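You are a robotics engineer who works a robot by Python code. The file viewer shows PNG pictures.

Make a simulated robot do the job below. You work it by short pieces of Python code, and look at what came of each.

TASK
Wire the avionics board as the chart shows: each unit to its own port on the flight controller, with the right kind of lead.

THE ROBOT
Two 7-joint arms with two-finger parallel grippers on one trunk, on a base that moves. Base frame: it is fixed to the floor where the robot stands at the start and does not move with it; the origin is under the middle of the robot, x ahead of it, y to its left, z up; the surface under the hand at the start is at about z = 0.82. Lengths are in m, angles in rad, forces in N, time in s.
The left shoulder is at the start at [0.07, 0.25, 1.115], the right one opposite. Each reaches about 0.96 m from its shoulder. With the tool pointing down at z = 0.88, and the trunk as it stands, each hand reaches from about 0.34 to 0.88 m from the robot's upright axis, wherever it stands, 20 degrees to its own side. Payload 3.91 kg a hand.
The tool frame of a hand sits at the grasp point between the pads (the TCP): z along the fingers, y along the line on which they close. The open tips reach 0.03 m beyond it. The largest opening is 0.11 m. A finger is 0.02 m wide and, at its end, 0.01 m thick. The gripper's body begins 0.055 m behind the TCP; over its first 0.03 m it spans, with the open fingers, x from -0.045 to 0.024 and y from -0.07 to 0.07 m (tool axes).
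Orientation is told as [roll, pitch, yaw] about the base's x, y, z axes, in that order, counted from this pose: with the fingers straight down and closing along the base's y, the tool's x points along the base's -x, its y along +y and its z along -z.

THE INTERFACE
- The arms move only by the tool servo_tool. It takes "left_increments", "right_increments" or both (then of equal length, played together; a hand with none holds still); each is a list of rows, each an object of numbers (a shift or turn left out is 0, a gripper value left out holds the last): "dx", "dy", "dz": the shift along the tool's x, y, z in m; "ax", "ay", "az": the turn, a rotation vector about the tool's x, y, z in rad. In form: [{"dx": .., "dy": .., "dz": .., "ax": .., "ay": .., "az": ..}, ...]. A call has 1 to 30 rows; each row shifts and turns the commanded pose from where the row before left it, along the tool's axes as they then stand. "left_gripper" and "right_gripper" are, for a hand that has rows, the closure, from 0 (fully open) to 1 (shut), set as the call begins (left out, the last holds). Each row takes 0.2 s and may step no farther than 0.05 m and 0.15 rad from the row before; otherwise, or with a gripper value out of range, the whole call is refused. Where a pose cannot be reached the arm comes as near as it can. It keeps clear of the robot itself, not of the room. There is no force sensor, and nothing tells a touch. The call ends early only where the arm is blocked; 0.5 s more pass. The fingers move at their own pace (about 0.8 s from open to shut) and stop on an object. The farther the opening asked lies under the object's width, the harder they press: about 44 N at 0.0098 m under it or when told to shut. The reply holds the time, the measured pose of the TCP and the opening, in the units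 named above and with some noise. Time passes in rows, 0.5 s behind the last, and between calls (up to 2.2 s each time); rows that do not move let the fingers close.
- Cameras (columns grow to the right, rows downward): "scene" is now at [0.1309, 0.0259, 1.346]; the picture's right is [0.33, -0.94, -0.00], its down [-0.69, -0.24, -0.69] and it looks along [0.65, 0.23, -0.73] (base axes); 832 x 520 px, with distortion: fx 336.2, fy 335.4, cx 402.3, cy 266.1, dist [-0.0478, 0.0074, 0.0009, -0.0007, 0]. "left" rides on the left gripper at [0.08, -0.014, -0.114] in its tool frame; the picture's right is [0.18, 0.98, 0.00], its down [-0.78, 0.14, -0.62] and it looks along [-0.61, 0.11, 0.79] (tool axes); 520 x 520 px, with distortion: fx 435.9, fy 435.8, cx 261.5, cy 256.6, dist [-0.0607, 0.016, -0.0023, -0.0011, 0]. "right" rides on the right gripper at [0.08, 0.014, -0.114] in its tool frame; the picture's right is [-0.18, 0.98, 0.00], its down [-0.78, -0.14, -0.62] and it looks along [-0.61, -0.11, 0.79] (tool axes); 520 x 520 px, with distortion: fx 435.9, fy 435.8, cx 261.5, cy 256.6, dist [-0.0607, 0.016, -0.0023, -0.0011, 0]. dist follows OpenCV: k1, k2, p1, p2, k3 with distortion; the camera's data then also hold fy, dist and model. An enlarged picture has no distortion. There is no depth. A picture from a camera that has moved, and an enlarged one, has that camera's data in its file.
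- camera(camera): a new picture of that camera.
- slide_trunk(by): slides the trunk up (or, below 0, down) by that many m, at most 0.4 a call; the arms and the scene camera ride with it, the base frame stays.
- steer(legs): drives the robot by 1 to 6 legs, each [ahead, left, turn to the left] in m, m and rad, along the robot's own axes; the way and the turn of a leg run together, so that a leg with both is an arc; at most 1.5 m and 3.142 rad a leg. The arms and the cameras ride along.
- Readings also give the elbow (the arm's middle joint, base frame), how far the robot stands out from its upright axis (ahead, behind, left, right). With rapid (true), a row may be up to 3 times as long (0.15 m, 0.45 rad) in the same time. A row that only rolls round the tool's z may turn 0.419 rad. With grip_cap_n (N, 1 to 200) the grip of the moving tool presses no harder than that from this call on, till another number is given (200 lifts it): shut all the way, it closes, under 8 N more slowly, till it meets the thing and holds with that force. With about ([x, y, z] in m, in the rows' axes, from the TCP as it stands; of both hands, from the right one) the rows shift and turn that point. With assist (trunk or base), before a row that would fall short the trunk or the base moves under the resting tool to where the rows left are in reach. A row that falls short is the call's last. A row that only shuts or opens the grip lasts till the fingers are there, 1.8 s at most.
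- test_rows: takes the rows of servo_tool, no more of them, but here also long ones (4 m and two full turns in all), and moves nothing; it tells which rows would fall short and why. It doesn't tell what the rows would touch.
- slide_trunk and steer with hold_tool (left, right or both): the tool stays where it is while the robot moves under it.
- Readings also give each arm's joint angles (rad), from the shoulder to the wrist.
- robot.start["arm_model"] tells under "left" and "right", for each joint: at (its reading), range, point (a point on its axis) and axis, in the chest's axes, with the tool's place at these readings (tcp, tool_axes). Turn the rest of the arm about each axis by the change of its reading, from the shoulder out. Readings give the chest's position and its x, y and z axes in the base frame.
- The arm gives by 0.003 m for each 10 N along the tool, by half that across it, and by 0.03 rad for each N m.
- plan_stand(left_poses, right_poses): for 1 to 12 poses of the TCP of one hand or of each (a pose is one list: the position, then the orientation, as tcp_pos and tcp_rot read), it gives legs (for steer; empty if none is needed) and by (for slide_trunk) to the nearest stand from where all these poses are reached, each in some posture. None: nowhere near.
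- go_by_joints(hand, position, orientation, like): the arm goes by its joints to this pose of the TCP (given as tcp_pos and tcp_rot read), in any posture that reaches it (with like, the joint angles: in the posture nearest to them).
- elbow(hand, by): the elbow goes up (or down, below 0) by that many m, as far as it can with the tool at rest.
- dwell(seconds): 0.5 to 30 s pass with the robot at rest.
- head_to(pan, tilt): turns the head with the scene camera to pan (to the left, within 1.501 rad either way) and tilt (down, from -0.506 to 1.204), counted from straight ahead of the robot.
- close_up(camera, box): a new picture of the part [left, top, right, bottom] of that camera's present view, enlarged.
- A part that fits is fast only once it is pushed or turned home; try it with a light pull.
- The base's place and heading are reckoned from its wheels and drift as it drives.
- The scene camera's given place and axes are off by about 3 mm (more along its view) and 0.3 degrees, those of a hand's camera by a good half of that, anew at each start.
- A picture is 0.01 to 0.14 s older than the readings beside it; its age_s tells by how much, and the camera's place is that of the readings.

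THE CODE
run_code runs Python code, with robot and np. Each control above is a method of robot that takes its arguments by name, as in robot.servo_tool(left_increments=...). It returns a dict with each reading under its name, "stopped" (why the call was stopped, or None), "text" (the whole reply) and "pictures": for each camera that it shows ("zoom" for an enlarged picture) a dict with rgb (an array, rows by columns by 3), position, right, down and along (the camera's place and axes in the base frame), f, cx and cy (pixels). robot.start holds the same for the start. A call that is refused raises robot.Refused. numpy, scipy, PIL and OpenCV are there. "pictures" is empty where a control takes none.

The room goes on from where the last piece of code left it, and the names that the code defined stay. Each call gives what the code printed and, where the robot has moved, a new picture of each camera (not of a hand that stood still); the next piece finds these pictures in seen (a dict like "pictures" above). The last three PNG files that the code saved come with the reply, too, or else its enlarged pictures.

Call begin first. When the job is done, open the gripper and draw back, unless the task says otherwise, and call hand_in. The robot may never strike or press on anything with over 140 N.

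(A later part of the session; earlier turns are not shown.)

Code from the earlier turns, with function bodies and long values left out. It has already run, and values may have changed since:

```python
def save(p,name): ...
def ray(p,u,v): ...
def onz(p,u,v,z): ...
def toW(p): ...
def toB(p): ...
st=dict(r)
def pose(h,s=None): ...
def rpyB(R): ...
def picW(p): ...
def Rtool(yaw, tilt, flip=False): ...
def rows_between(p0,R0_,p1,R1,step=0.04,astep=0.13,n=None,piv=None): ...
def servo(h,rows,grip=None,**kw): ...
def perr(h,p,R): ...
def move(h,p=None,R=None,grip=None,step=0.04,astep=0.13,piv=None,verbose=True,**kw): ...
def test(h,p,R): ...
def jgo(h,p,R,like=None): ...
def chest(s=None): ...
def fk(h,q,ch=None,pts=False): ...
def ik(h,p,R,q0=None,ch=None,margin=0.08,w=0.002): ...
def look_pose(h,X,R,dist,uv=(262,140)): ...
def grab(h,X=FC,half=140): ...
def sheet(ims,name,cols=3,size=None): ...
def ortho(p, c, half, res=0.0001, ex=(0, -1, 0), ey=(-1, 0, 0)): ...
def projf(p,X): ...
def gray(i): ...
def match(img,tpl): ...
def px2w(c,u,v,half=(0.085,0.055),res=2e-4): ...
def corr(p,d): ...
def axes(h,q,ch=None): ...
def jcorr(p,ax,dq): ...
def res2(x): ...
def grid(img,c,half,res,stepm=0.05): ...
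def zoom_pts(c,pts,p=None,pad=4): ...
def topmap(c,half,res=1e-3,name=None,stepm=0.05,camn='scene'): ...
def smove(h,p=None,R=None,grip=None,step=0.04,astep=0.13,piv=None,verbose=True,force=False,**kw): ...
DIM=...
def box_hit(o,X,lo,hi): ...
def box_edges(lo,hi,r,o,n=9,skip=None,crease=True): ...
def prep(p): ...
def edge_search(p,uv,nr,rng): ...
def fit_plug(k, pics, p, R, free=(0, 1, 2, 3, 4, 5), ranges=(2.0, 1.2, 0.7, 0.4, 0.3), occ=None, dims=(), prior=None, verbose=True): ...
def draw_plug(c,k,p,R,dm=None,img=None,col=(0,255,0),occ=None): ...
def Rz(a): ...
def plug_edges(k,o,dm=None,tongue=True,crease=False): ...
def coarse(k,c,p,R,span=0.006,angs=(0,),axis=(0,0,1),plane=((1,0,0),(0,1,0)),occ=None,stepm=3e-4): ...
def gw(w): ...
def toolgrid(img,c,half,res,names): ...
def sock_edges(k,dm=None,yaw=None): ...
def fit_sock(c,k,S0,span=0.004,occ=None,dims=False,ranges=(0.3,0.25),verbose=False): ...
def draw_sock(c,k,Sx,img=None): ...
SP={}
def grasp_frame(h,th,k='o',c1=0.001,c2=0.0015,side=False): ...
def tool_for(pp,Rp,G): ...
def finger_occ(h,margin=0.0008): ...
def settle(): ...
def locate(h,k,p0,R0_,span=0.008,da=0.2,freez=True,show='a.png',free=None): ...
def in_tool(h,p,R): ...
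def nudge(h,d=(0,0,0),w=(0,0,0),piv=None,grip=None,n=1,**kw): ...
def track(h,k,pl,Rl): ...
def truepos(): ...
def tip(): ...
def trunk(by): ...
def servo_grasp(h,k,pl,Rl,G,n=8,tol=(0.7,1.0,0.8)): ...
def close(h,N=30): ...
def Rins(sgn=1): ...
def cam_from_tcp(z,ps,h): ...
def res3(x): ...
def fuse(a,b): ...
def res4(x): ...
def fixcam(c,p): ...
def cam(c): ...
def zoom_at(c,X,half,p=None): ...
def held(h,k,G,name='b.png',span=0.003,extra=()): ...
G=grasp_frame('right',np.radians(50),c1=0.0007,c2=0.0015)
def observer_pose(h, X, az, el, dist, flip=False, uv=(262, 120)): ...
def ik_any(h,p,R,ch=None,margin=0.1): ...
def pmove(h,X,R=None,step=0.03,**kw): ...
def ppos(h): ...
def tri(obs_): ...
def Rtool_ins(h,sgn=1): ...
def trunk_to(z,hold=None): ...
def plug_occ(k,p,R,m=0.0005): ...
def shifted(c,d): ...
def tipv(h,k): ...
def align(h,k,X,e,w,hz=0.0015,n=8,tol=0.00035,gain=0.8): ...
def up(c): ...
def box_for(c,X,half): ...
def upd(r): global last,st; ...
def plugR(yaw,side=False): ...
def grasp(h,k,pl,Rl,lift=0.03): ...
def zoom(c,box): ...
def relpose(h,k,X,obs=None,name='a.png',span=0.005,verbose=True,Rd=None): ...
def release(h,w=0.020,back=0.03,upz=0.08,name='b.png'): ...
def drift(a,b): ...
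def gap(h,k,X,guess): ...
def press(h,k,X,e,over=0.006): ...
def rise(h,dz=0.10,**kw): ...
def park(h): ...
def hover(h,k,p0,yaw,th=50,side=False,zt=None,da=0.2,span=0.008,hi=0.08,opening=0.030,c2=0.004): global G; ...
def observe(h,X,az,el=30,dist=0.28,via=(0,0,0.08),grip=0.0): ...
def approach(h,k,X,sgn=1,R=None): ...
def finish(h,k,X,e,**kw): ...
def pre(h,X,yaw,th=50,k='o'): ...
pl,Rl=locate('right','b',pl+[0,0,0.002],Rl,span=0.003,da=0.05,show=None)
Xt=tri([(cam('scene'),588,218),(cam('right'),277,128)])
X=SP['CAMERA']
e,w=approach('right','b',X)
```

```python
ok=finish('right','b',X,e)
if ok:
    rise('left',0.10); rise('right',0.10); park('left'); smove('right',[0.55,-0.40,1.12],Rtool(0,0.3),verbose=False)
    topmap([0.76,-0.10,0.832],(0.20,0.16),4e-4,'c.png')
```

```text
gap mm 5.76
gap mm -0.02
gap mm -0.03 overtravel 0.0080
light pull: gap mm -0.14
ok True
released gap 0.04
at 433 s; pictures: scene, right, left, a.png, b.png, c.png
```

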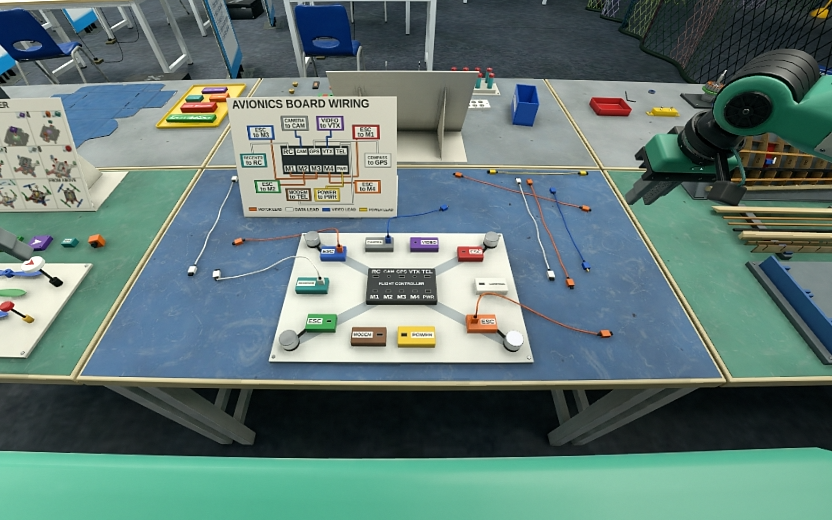

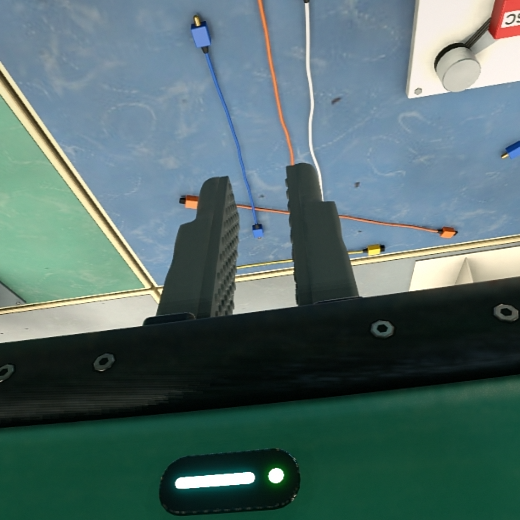

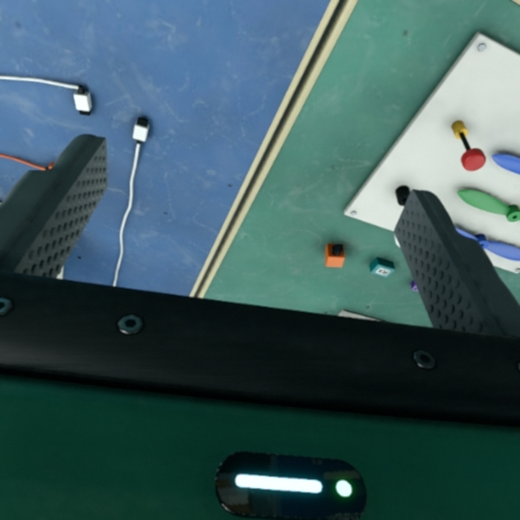

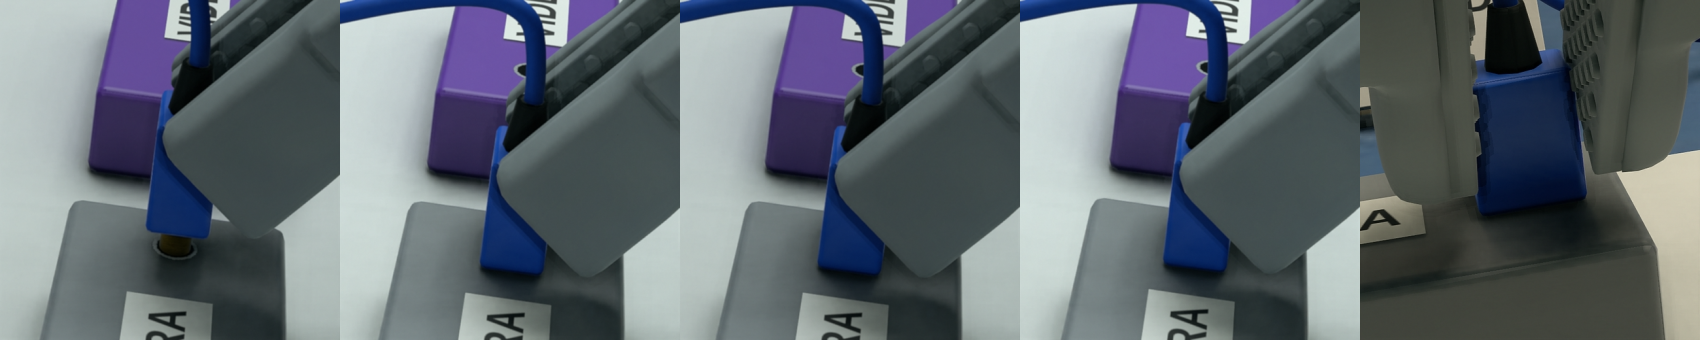

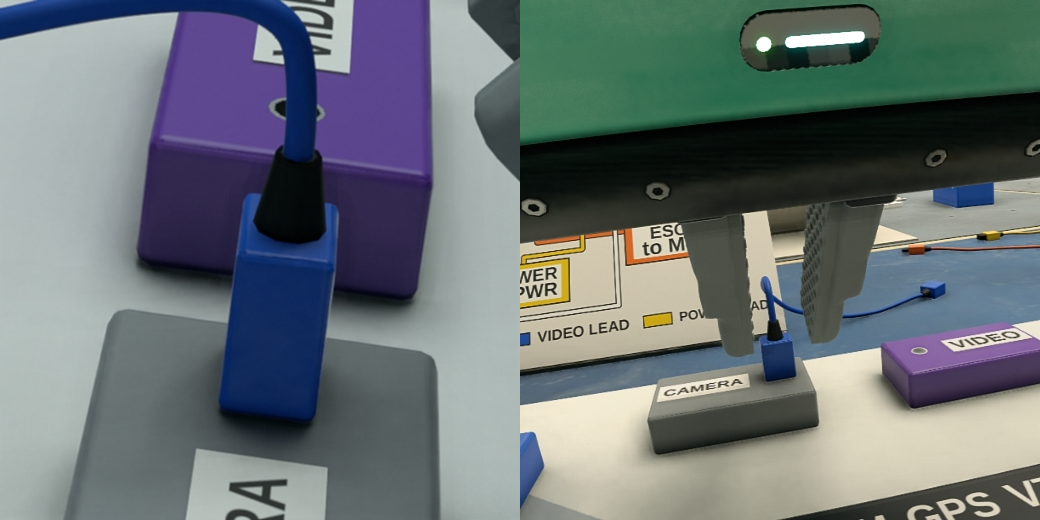

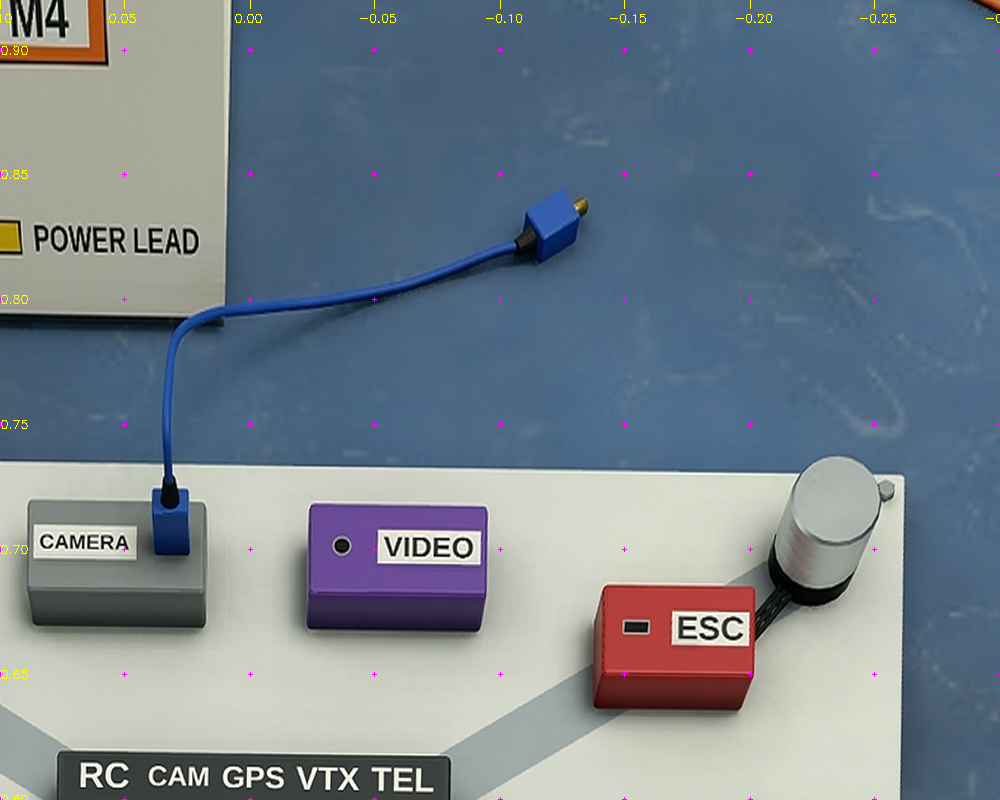

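```python
park('right')
# turn the left wrist the way that joint 7 allows
smove('left',[0.50,0.45,1.10],Rtool(-1.5,0.0),grip=gw(0.03))
p,R=pre('left',[0.60,0.44,1.0],np.radians(-20),th=30); smove('left',p,R)
pl,Rl=hover('left','w',[0.621,0.438],np.radians(5),da=0.3)
```

```text
left at [0.5022 0.4516 1.0999] err mm [-2.2 -1.6  0.1] mrad [ 4. -1. -3.] w 0.0303 q [1.328, 1.316, -1.127, 1.908, 1.581, -1.784, -0.915]
left at [0.5726 0.4502 1.0292] err mm [ 1.4 -0.8 -0.8] mrad [-7.  7. -3.] w 0.0303 q [1.152, 1.41, -1.204, 1.929, 1.386, -1.03, -2.951]
left at [0.5872 0.4344 0.9278] err mm [0.5 0.7 1. ] mrad [6. 1. 6.] w 0.0303 q [0.929, 1.34, -1.347, 2.014, 0.386, -0.784, -1.862]
fit w n 75 median mm 0.028 inl 1.00 {}
plug fixed-z [0.6145 0.4411 0.8245] free [0.6145 0.4411 0.8245] yaw deg 12.8 a_z 0.000
at 445 s; pictures: scene, right, left, a.png
```

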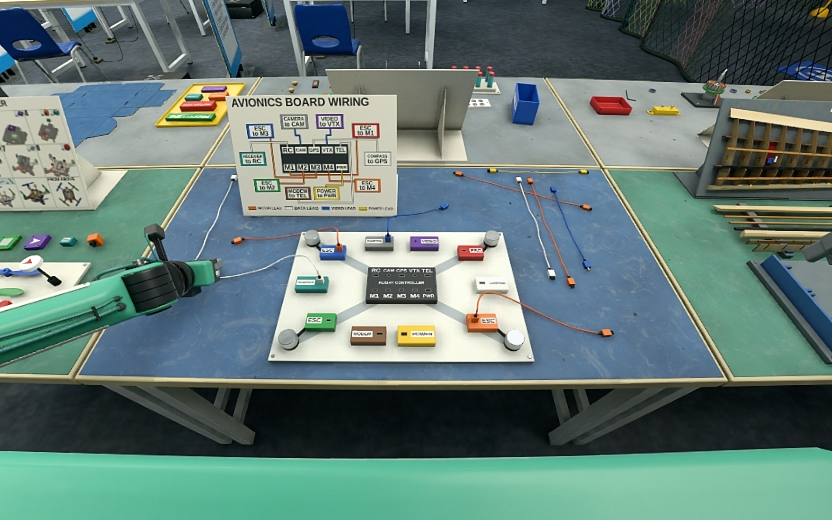

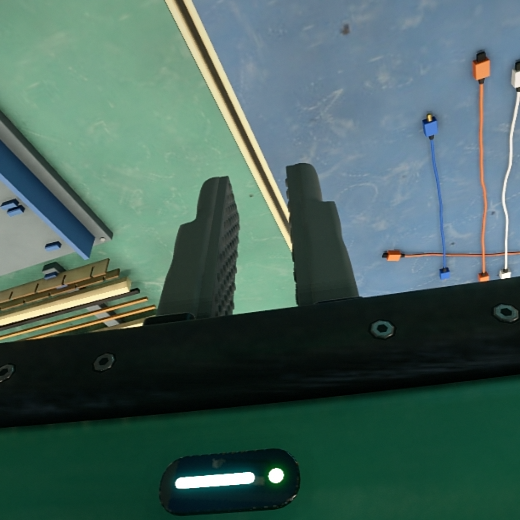

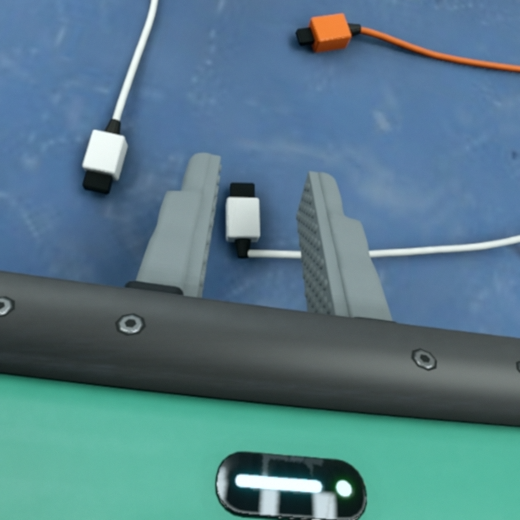

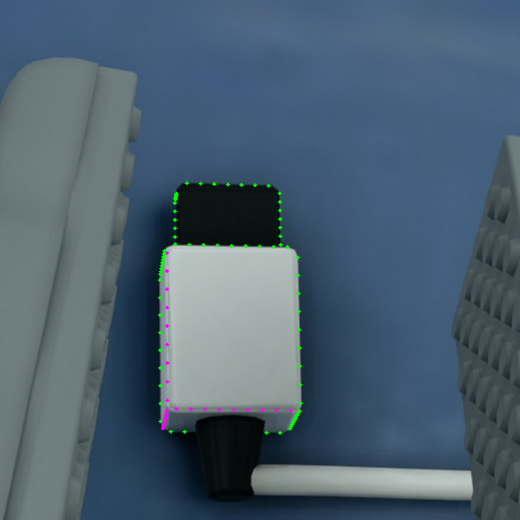

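```python
grasp('left','w',pl,Rl,lift=0.04)
pmove('left',[0.60,0.40,0.95],Rtool(np.radians(-160),-0.4),verbose=False)
pmove('left',[0.57,0.33,1.01],Rtool(np.radians(-90),0.0),verbose=False)
pmove('left',[0.55,0.20,1.05],Rtool(np.radians(-10),0.3))
save(zoom_at('scene',[0.58,0.2,0.95],80),'a.png')
pmove('left',[0.60,0.09,1.02],Rtool(0,0.6))
X=SP['RC']
pmove('left',X+[0,0,0.07],Rtool_ins('left'))
observe('right',X,-70,via=(0,-0.05,0.08))
```

```text
grasp err a,side,z mm [-0.8 -0.  -5.3] mrad [-3. -2. -1.]
 grasp err a,side,z mm [-0.  -0.2 -0.8] mrad [-2. -3.  1.]
 grasp err a,side,z mm [ 0.  -0.3  0.2] mrad [-2. -3.  1.]
fit w n 41 median mm 0.009 inl 1.00 {}
held: in tool [ 0.005  -0.      0.0408] slip mm (a,w,t) [1.13 0.02 1.96] turn deg [ 0.1 -3.8  1. ] width 0.0128
left at [0.5416 0.2015 1.09  ] err mm [ 1.2 -0.2  0.5] mrad [ 2.  6. -5.] w 0.0128 q [1.203, 0.805, -0.998, 2.101, 1.225, -1.785, 0.96]
left at [0.5808 0.0909 1.0561] err mm [ 0.4 -0.9  0.5] mrad [-8. -1.  4.] w 0.0128 q [1.189, 0.531, -1.178, 2.053, 0.752, -1.749, 1.265]
left at [0.5569 0.0549 0.9541] err mm [ 0.   1.1 -1.1] mrad [ 2. -8. -3.] w 0.0128 q [1.026, 0.485, -1.381, 2.07, 0.349, -1.641, 1.401]
right at [ 0.615  -0.0482  0.9536] err mm [ 1.5  0.7 -0.8] mrad [3. 4. 0.] w 0.11 q [1.541, 0.522, -1.866, 1.445, 2.292, -0.963, -1.325]
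at 466 s; pictures: scene, right, left, b.png, a.png
```

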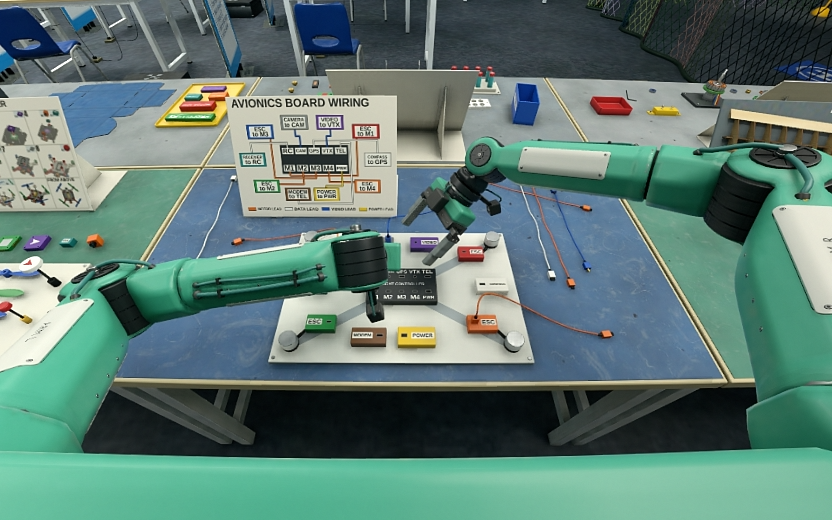

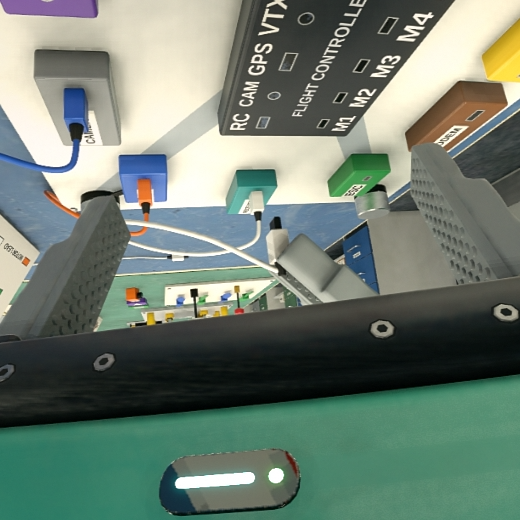

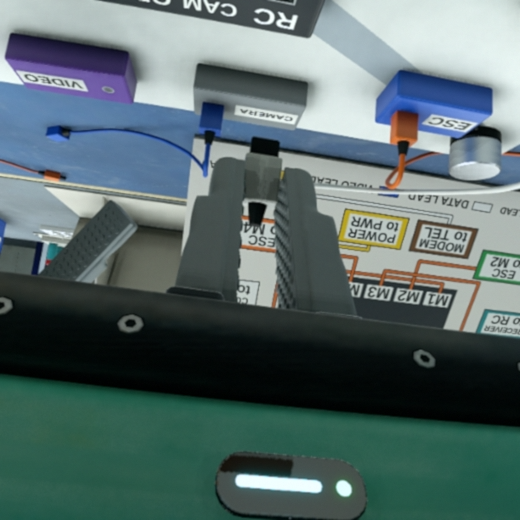

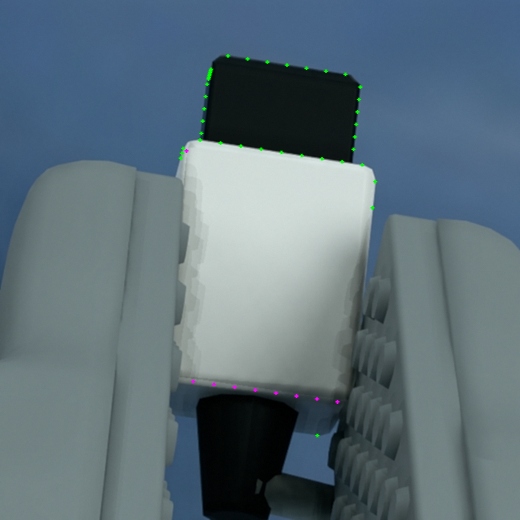

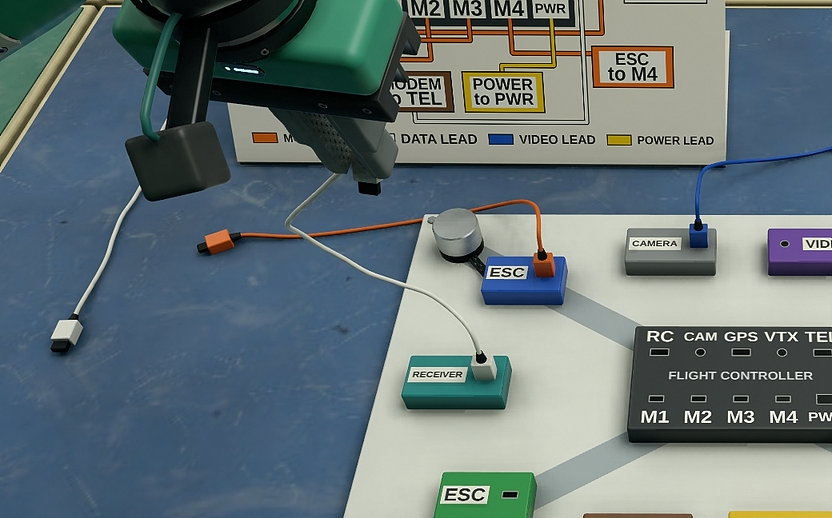

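```python
print(st['left_elbow'])
e,w=approach('left','w',X)
```

```text
[0.221, 0.4604, 1.0486]
left at [0.5577 0.0558 0.8988] err mm [-0.7  0.1  0.2] mrad [ 3.  2. -2.] w 0.0128 q [0.956, 0.487, -1.45, 2.0, 0.239, -1.545, 1.44]
fit w n 40 median mm 0.026 inl 1.00 {}
held: in tool [0.0051 0.0002 0.041 ] slip mm (a,w,t) [ 0.14 -0.21 -0.04] turn deg [-0.1 -1.1 -0.9] width 0.0128
 tip-socket mm [1.09 0.67 6.46] own view only [0.2  0.61 6.75] tilt deg [ 0.8 -0.1  0.3]
cmd [-0.87 -0.54 -2.98] tip-socket mm [ 0.13 -0.13  3.53] own view only [-0.41 -0.17  3.66] tilt deg [ 0.8 -0.5  0.2]
cmd [-0.08  0.08 -1.22] tip-socket mm [ 0.26 -0.13  1.72] own view only [ 0.47 -0.06  1.46] tilt deg [ 0.7 -0.9  0.1]
at 469 s; pictures: scene, left, b.png, a.png
```

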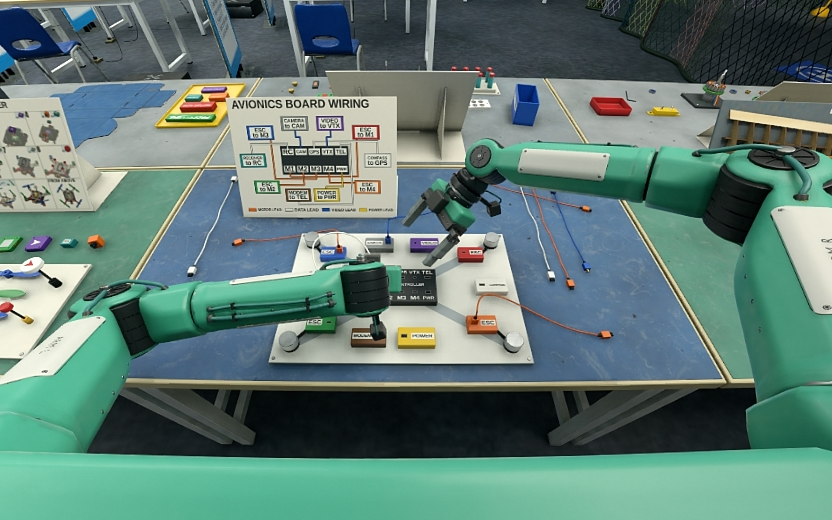

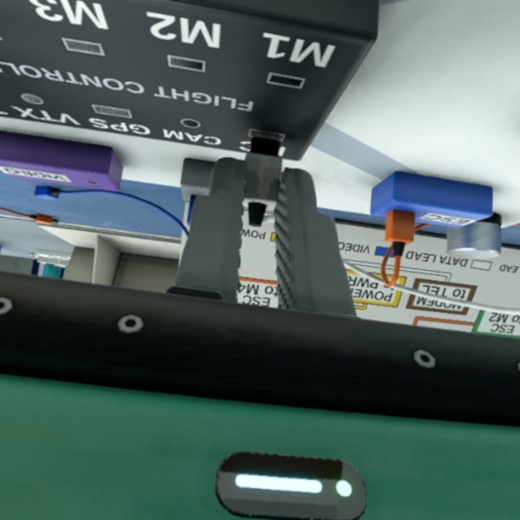

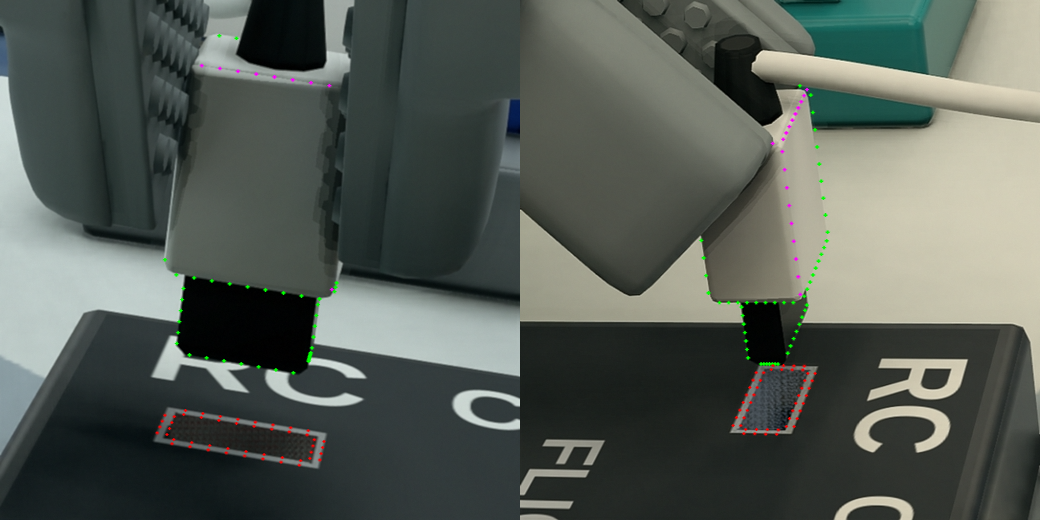

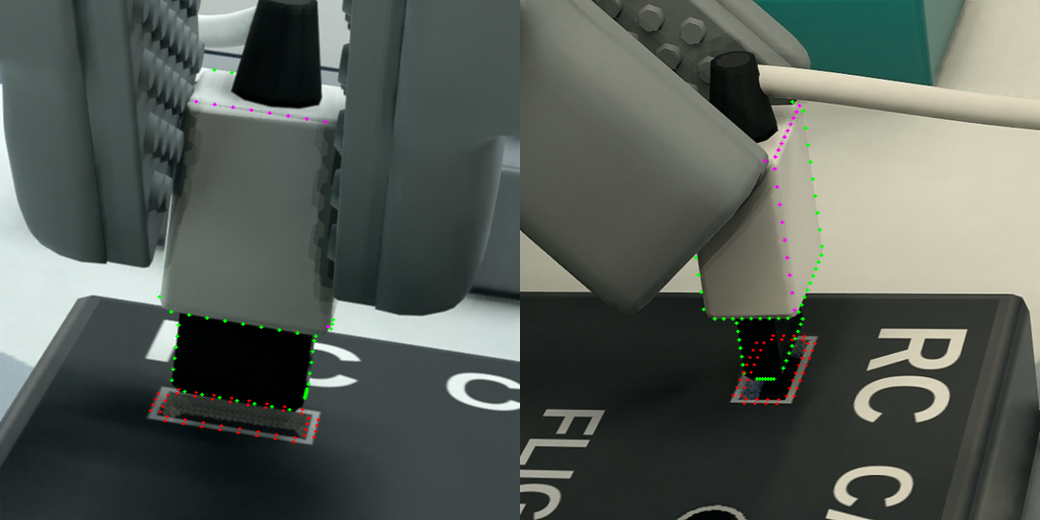

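```python
ok=finish('left','w',X,e)
if ok:
    rise('right',0.10); rise('left',0.12); park('right'); park('left')
    topmap([0.64,0.05,0.85],(0.42,0.26),6e-4,'c.png')
```

```text
gap mm 6.29
gap mm 0.30
gap mm 0.19 overtravel 0.0080
light pull: gap mm 0.12
ok True
released gap 0.22
at 485 s; pictures: scene, right, left, a.png, b.png, c.png
```

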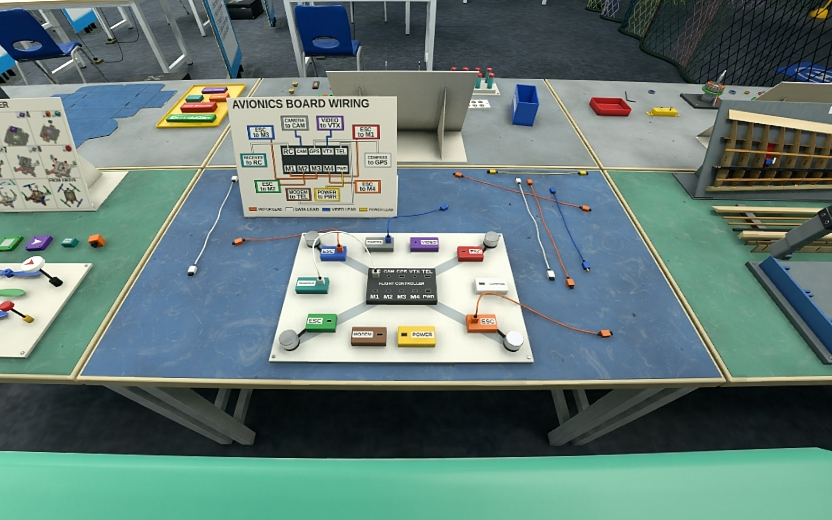

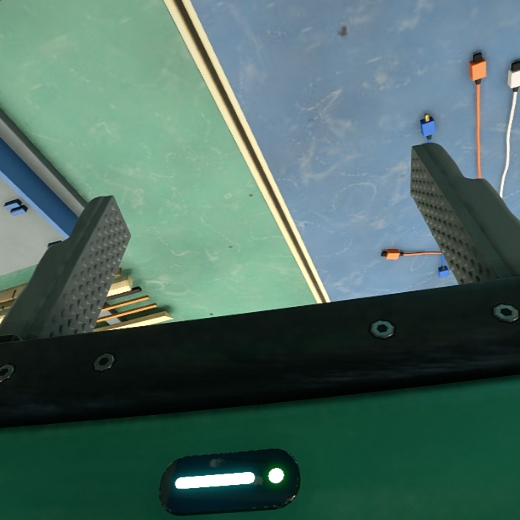

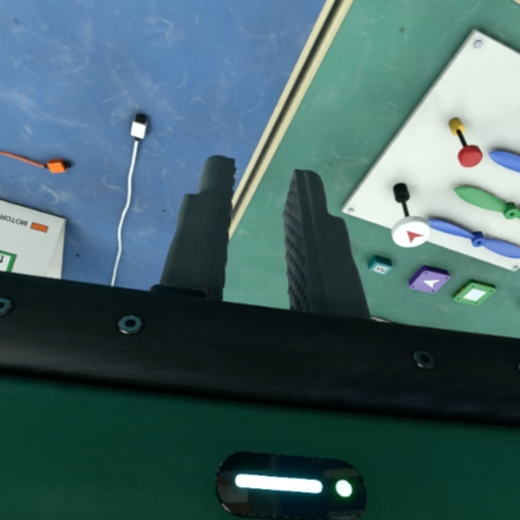

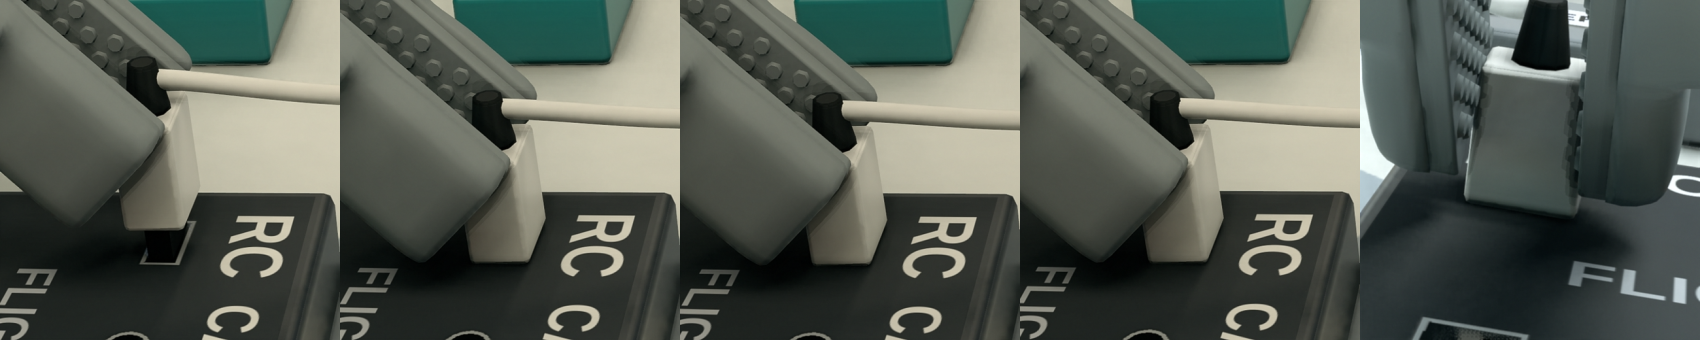

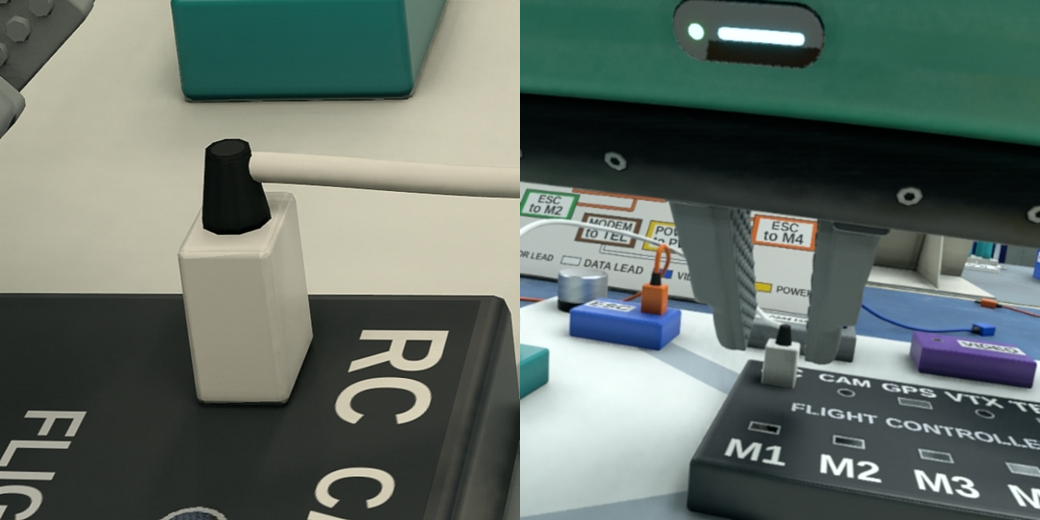

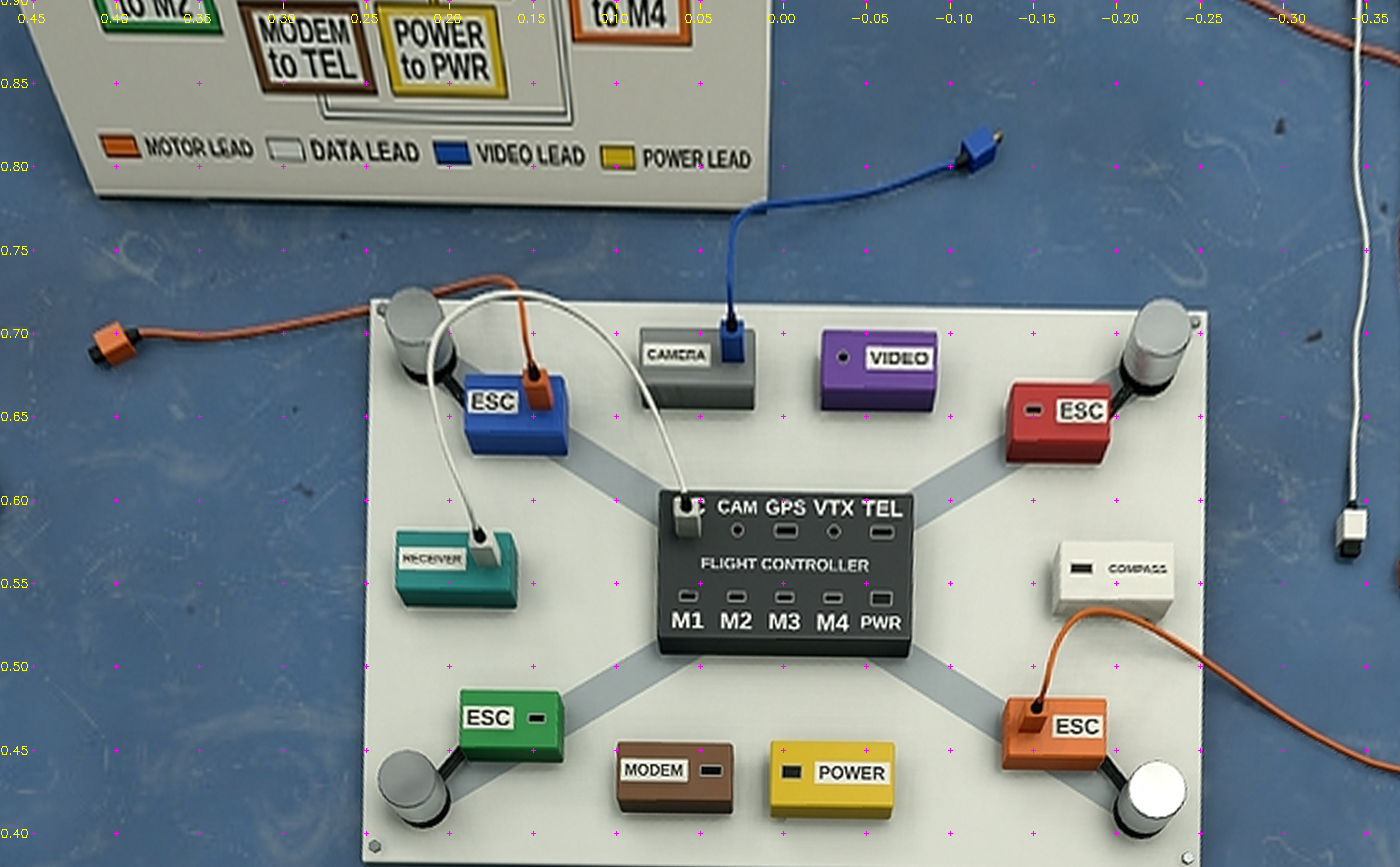

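```python
trunk_to(1.17)
smove('left',[0.55,0.20,1.12],Rtool(0.8,0.0),grip=gw(0.03))
upd(robot.elbow(hand='left',by=0.08)); print(st['left_elbow'],st['left_joint angles'])
p,R=pre('left',[0.76,-0.10,1.0],np.radians(-58),th=40); smove('left',p,R)
p,R=pre('left',[0.841,-0.128,0.8245],np.radians(-58)); print(test('left',p,R)); q,e_=ik('left',p,R); print(q,e_,fk('left',q,pts=True)[2][3:])
```

```text
left at [0.5468 0.2003 1.1173] err mm [ 3.2 -0.3  2.7] mrad [-3. -1. -0.] w 0.0297 q [1.726, 0.763, -1.414, 1.843, 1.751, -1.796, 1.913]
[0.155, 0.5312, 1.2965] [2.016, 0.756, -1.782, 1.84, 1.902, -1.585, 1.854]
left at [ 0.7445 -0.0734  1.0296] err mm [-0.9 -0.3 -2.8] mrad [-2.  3.  3.] w 0.0297 q [1.855, 0.195, -2.039, 1.26, 2.061, -0.586, 3.011]
every row is in reach
[ 1.3479 -0.0079 -1.7785  0.6369  2.1812 -0.4976  2.3928] 7.340764638959758e-05 [[ 0.4555  0.2261  1.0803]
 [ 0.557   0.1719  1.0457]
 [ 0.7461  0.0237  0.9711]
 [ 0.7684 -0.012   0.9357]]
at 494 s; pictures: scene, right, left
```

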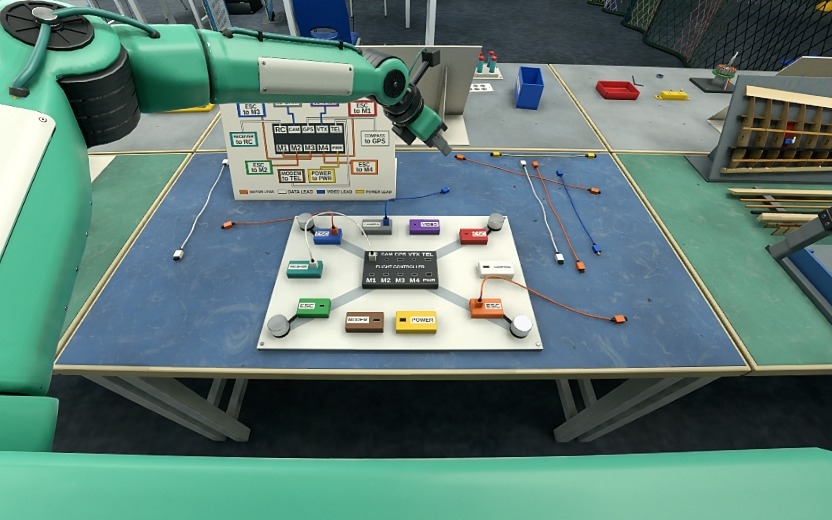

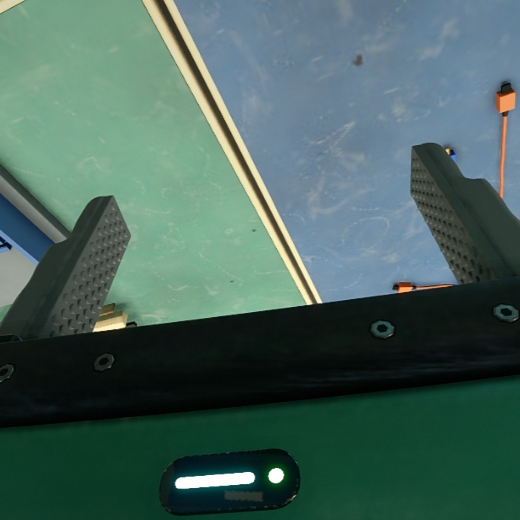

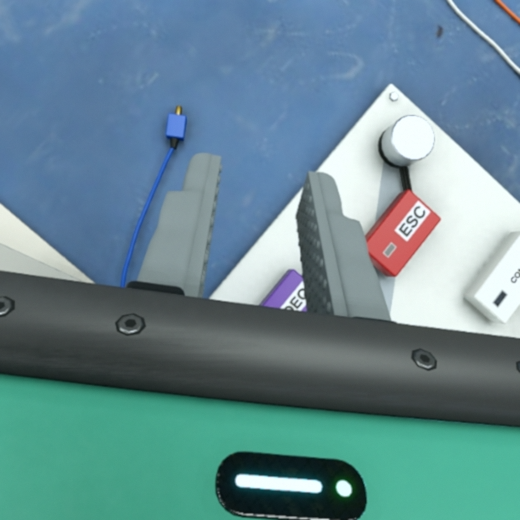

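```python
pl,Rl=hover('left','b',[0.841,-0.128],np.radians(-58),da=0.3)
def hand_pts(p,R):
    P_=[[x,y,z] for x in(-.025,.025) for y in(-.058,.058) for z in(-.055,-.105)]+[[-.045,y,z] for y in(-.025,.025) for z in(-.058,-.095)]+[[x,y,z] for x in(.07,.103) for y in(-.035,.035) for z in(-.105,-.14)]
    return p+np.array(P_)@R.T
def chart_clear(p,R):
    H_=hand_pts(p,R); dx=(0.793+(H_[:,2]-0.82)*0.62-H_[:,0])*0.85; return np.maximum(dx,0.011-H_[:,1]).min()
print(chart_clear(*tool_for(pl,Rl,G)))
```

```text
left at [ 0.822  -0.0977  0.9267] err mm [ 1.3 -1.9  2.1] mrad [-2. -1.  3.] w 0.0297 q [1.51, 0.07, -1.836, 0.834, 2.119, -0.51, 2.609]
fit b n 64 median mm 0.049 inl 0.98 {}
plug fixed-z [ 0.8426 -0.1285  0.8245] free [ 0.8425 -0.1282  0.8254] yaw deg -57.6 a_z 0.000
0.016537691571129397
at 496 s; pictures: scene, left, a.png
```

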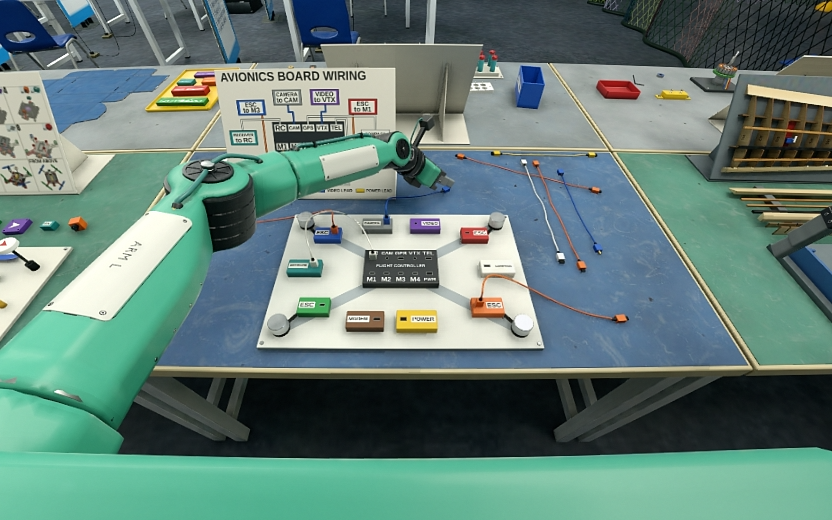

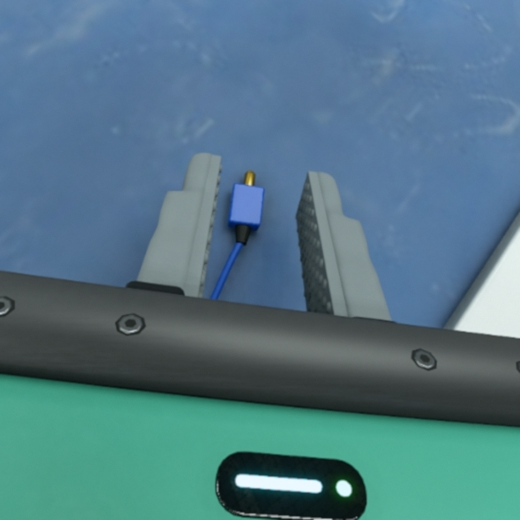

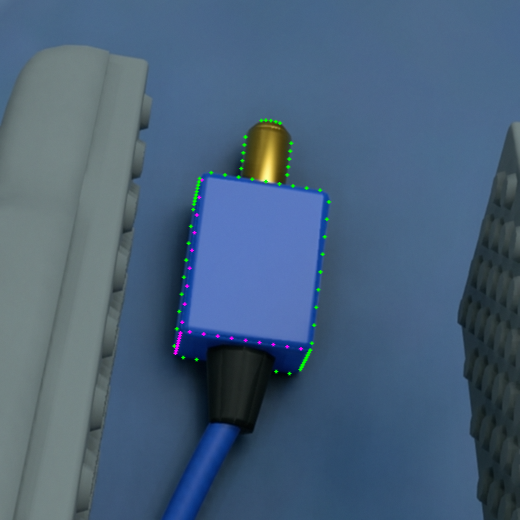

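```python
grasp('left','b',pl,Rl,lift=0.03)
pmove('left',[0.76,-0.10,0.93],Rtool(np.radians(85),-0.45))
pmove('left',[0.66,-0.07,0.97],Rtool(np.radians(40),0.1))
X=SP['CAM']
pmove('left',X+[0,0,0.08],Rtool_ins('left'))
observe('right',X,-75,via=(0,-0.05,0.08))
```

```text
grasp err a,side,z mm [ 0.6 -1.3 -4.9] mrad [-2.  4.  1.]
 grasp err a,side,z mm [-0.3  0.2 -2. ] mrad [-2.  2.  1.]
 grasp err a,side,z mm [ 0.2 -0.4 -0.2] mrad [-1.  1.  1.]
fit b n 29 median mm 0.032 inl 1.00 {}
held: in tool [0.0026 0.0001 0.0422] slip mm (a,w,t) [ 0.57 -0.1  -0.76] turn deg [0.  0.2 0.6] width 0.013
left at [ 0.7578 -0.0785  0.9679] err mm [ 4.1 -0.9 -1.1] mrad [ 4. -0.  3.] w 0.013 q [1.597, -0.003, -1.759, 0.707, 2.122, -1.218, 2.094]
left at [ 0.6612 -0.0739  1.0102] err mm [-2.4  2.8  2. ] mrad [ 2.  5. -1.] w 0.013 q [1.862, -0.014, -1.957, 1.164, 1.894, -1.363, 1.798]
left at [0.5542 0.0287 0.9645] err mm [ 1.9 -1.6 -0.4] mrad [-6.  0. -1.] w 0.013 q [2.066, 0.208, -2.244, 2.072, 0.997, -1.086, 2.065]
right at [ 0.6087 -0.0809  0.9511] err mm [-1.8  1.9  1.7] mrad [ 3.  0. -5.] w 0.11 q [1.648, 0.627, -1.869, 1.555, 2.306, -0.97, -1.22]
at 513 s; pictures: scene, right, left, a.png, b.png
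```

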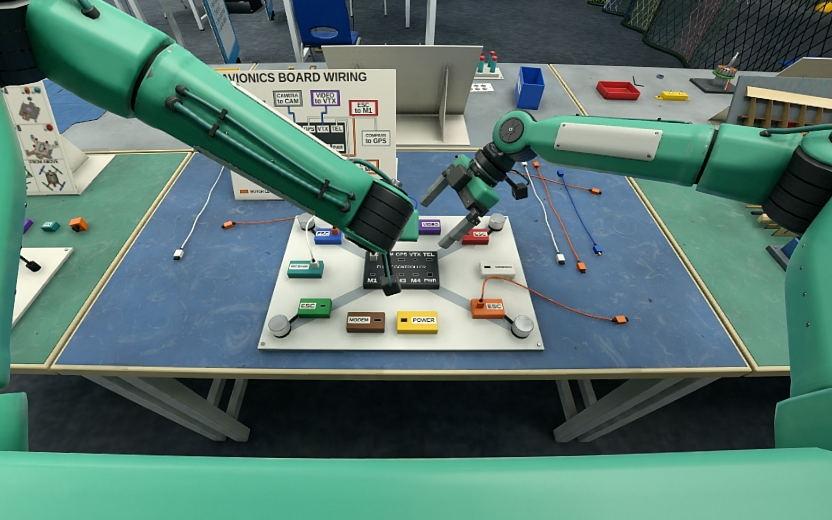

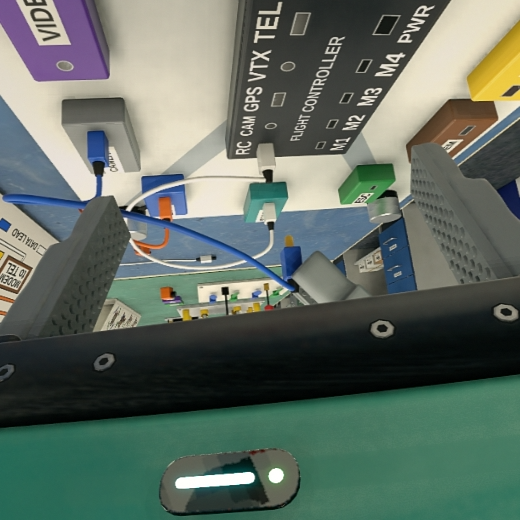

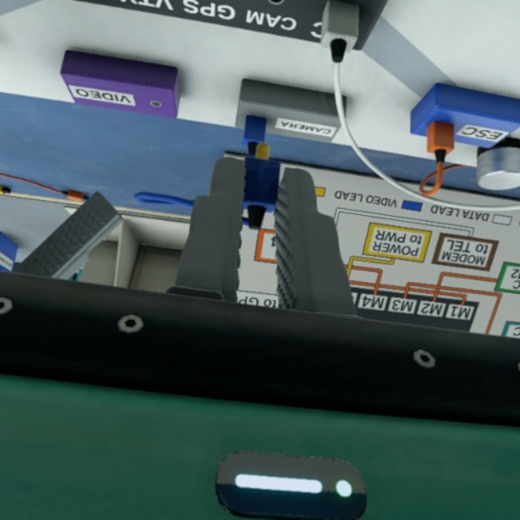

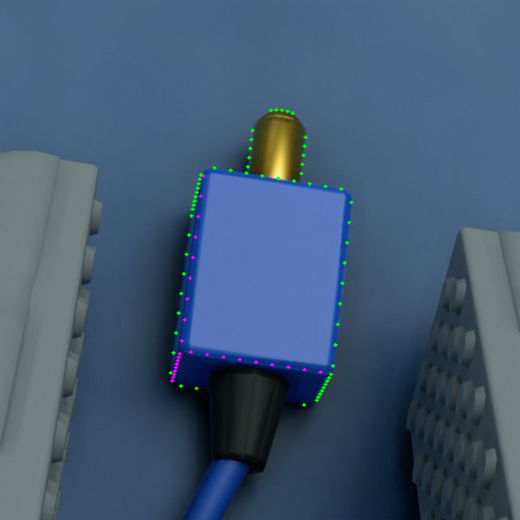

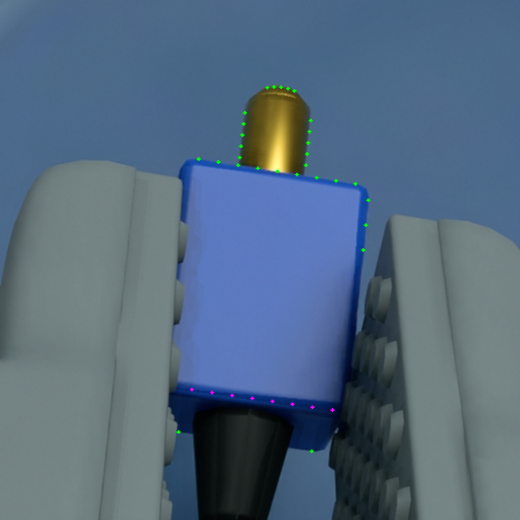

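```python
e,w=approach('left','b',X)
```

```text
left at [0.5573 0.0278 0.8988] err mm [-1.1 -0.6  1.3] mrad [ 1. -3. -3.] w 0.013 q [1.876, 0.215, -2.238, 2.025, 0.834, -1.15, 2.098]
fit b n 29 median mm 0.029 inl 1.00 {}
held: in tool [ 0.0027 -0.      0.0419] slip mm (a,w,t) [-0.17  0.13  0.27] turn deg [ 0.  -0.9  0.7] width 0.013
 tip-socket mm [0.61 0.41 6.11] own view only [0.32 0.37 6.28] tilt deg [-0.1  1.1 -0. ]
cmd [-0.37 -0.25 -2.76] tip-socket mm [ 0.3  -0.04  4.86] own view only [ 0.08 -0.04  4.94] tilt deg [-0.7  0.2 -0. ]
cmd [-0.18  0.03 -2.02] tip-socket mm [-0.12  0.09  2.52] own view only [-0.03  0.1   2.49] tilt deg [-0.6  0.  -0. ]
cmd [ 0.07 -0.05 -0.51] tip-socket mm [ 0.02 -0.13  1.61] own view only [-0.44 -0.19  1.81] tilt deg [-0.7  0.  -0. ]
at 516 s; pictures: scene, left, b.png, a.png
```

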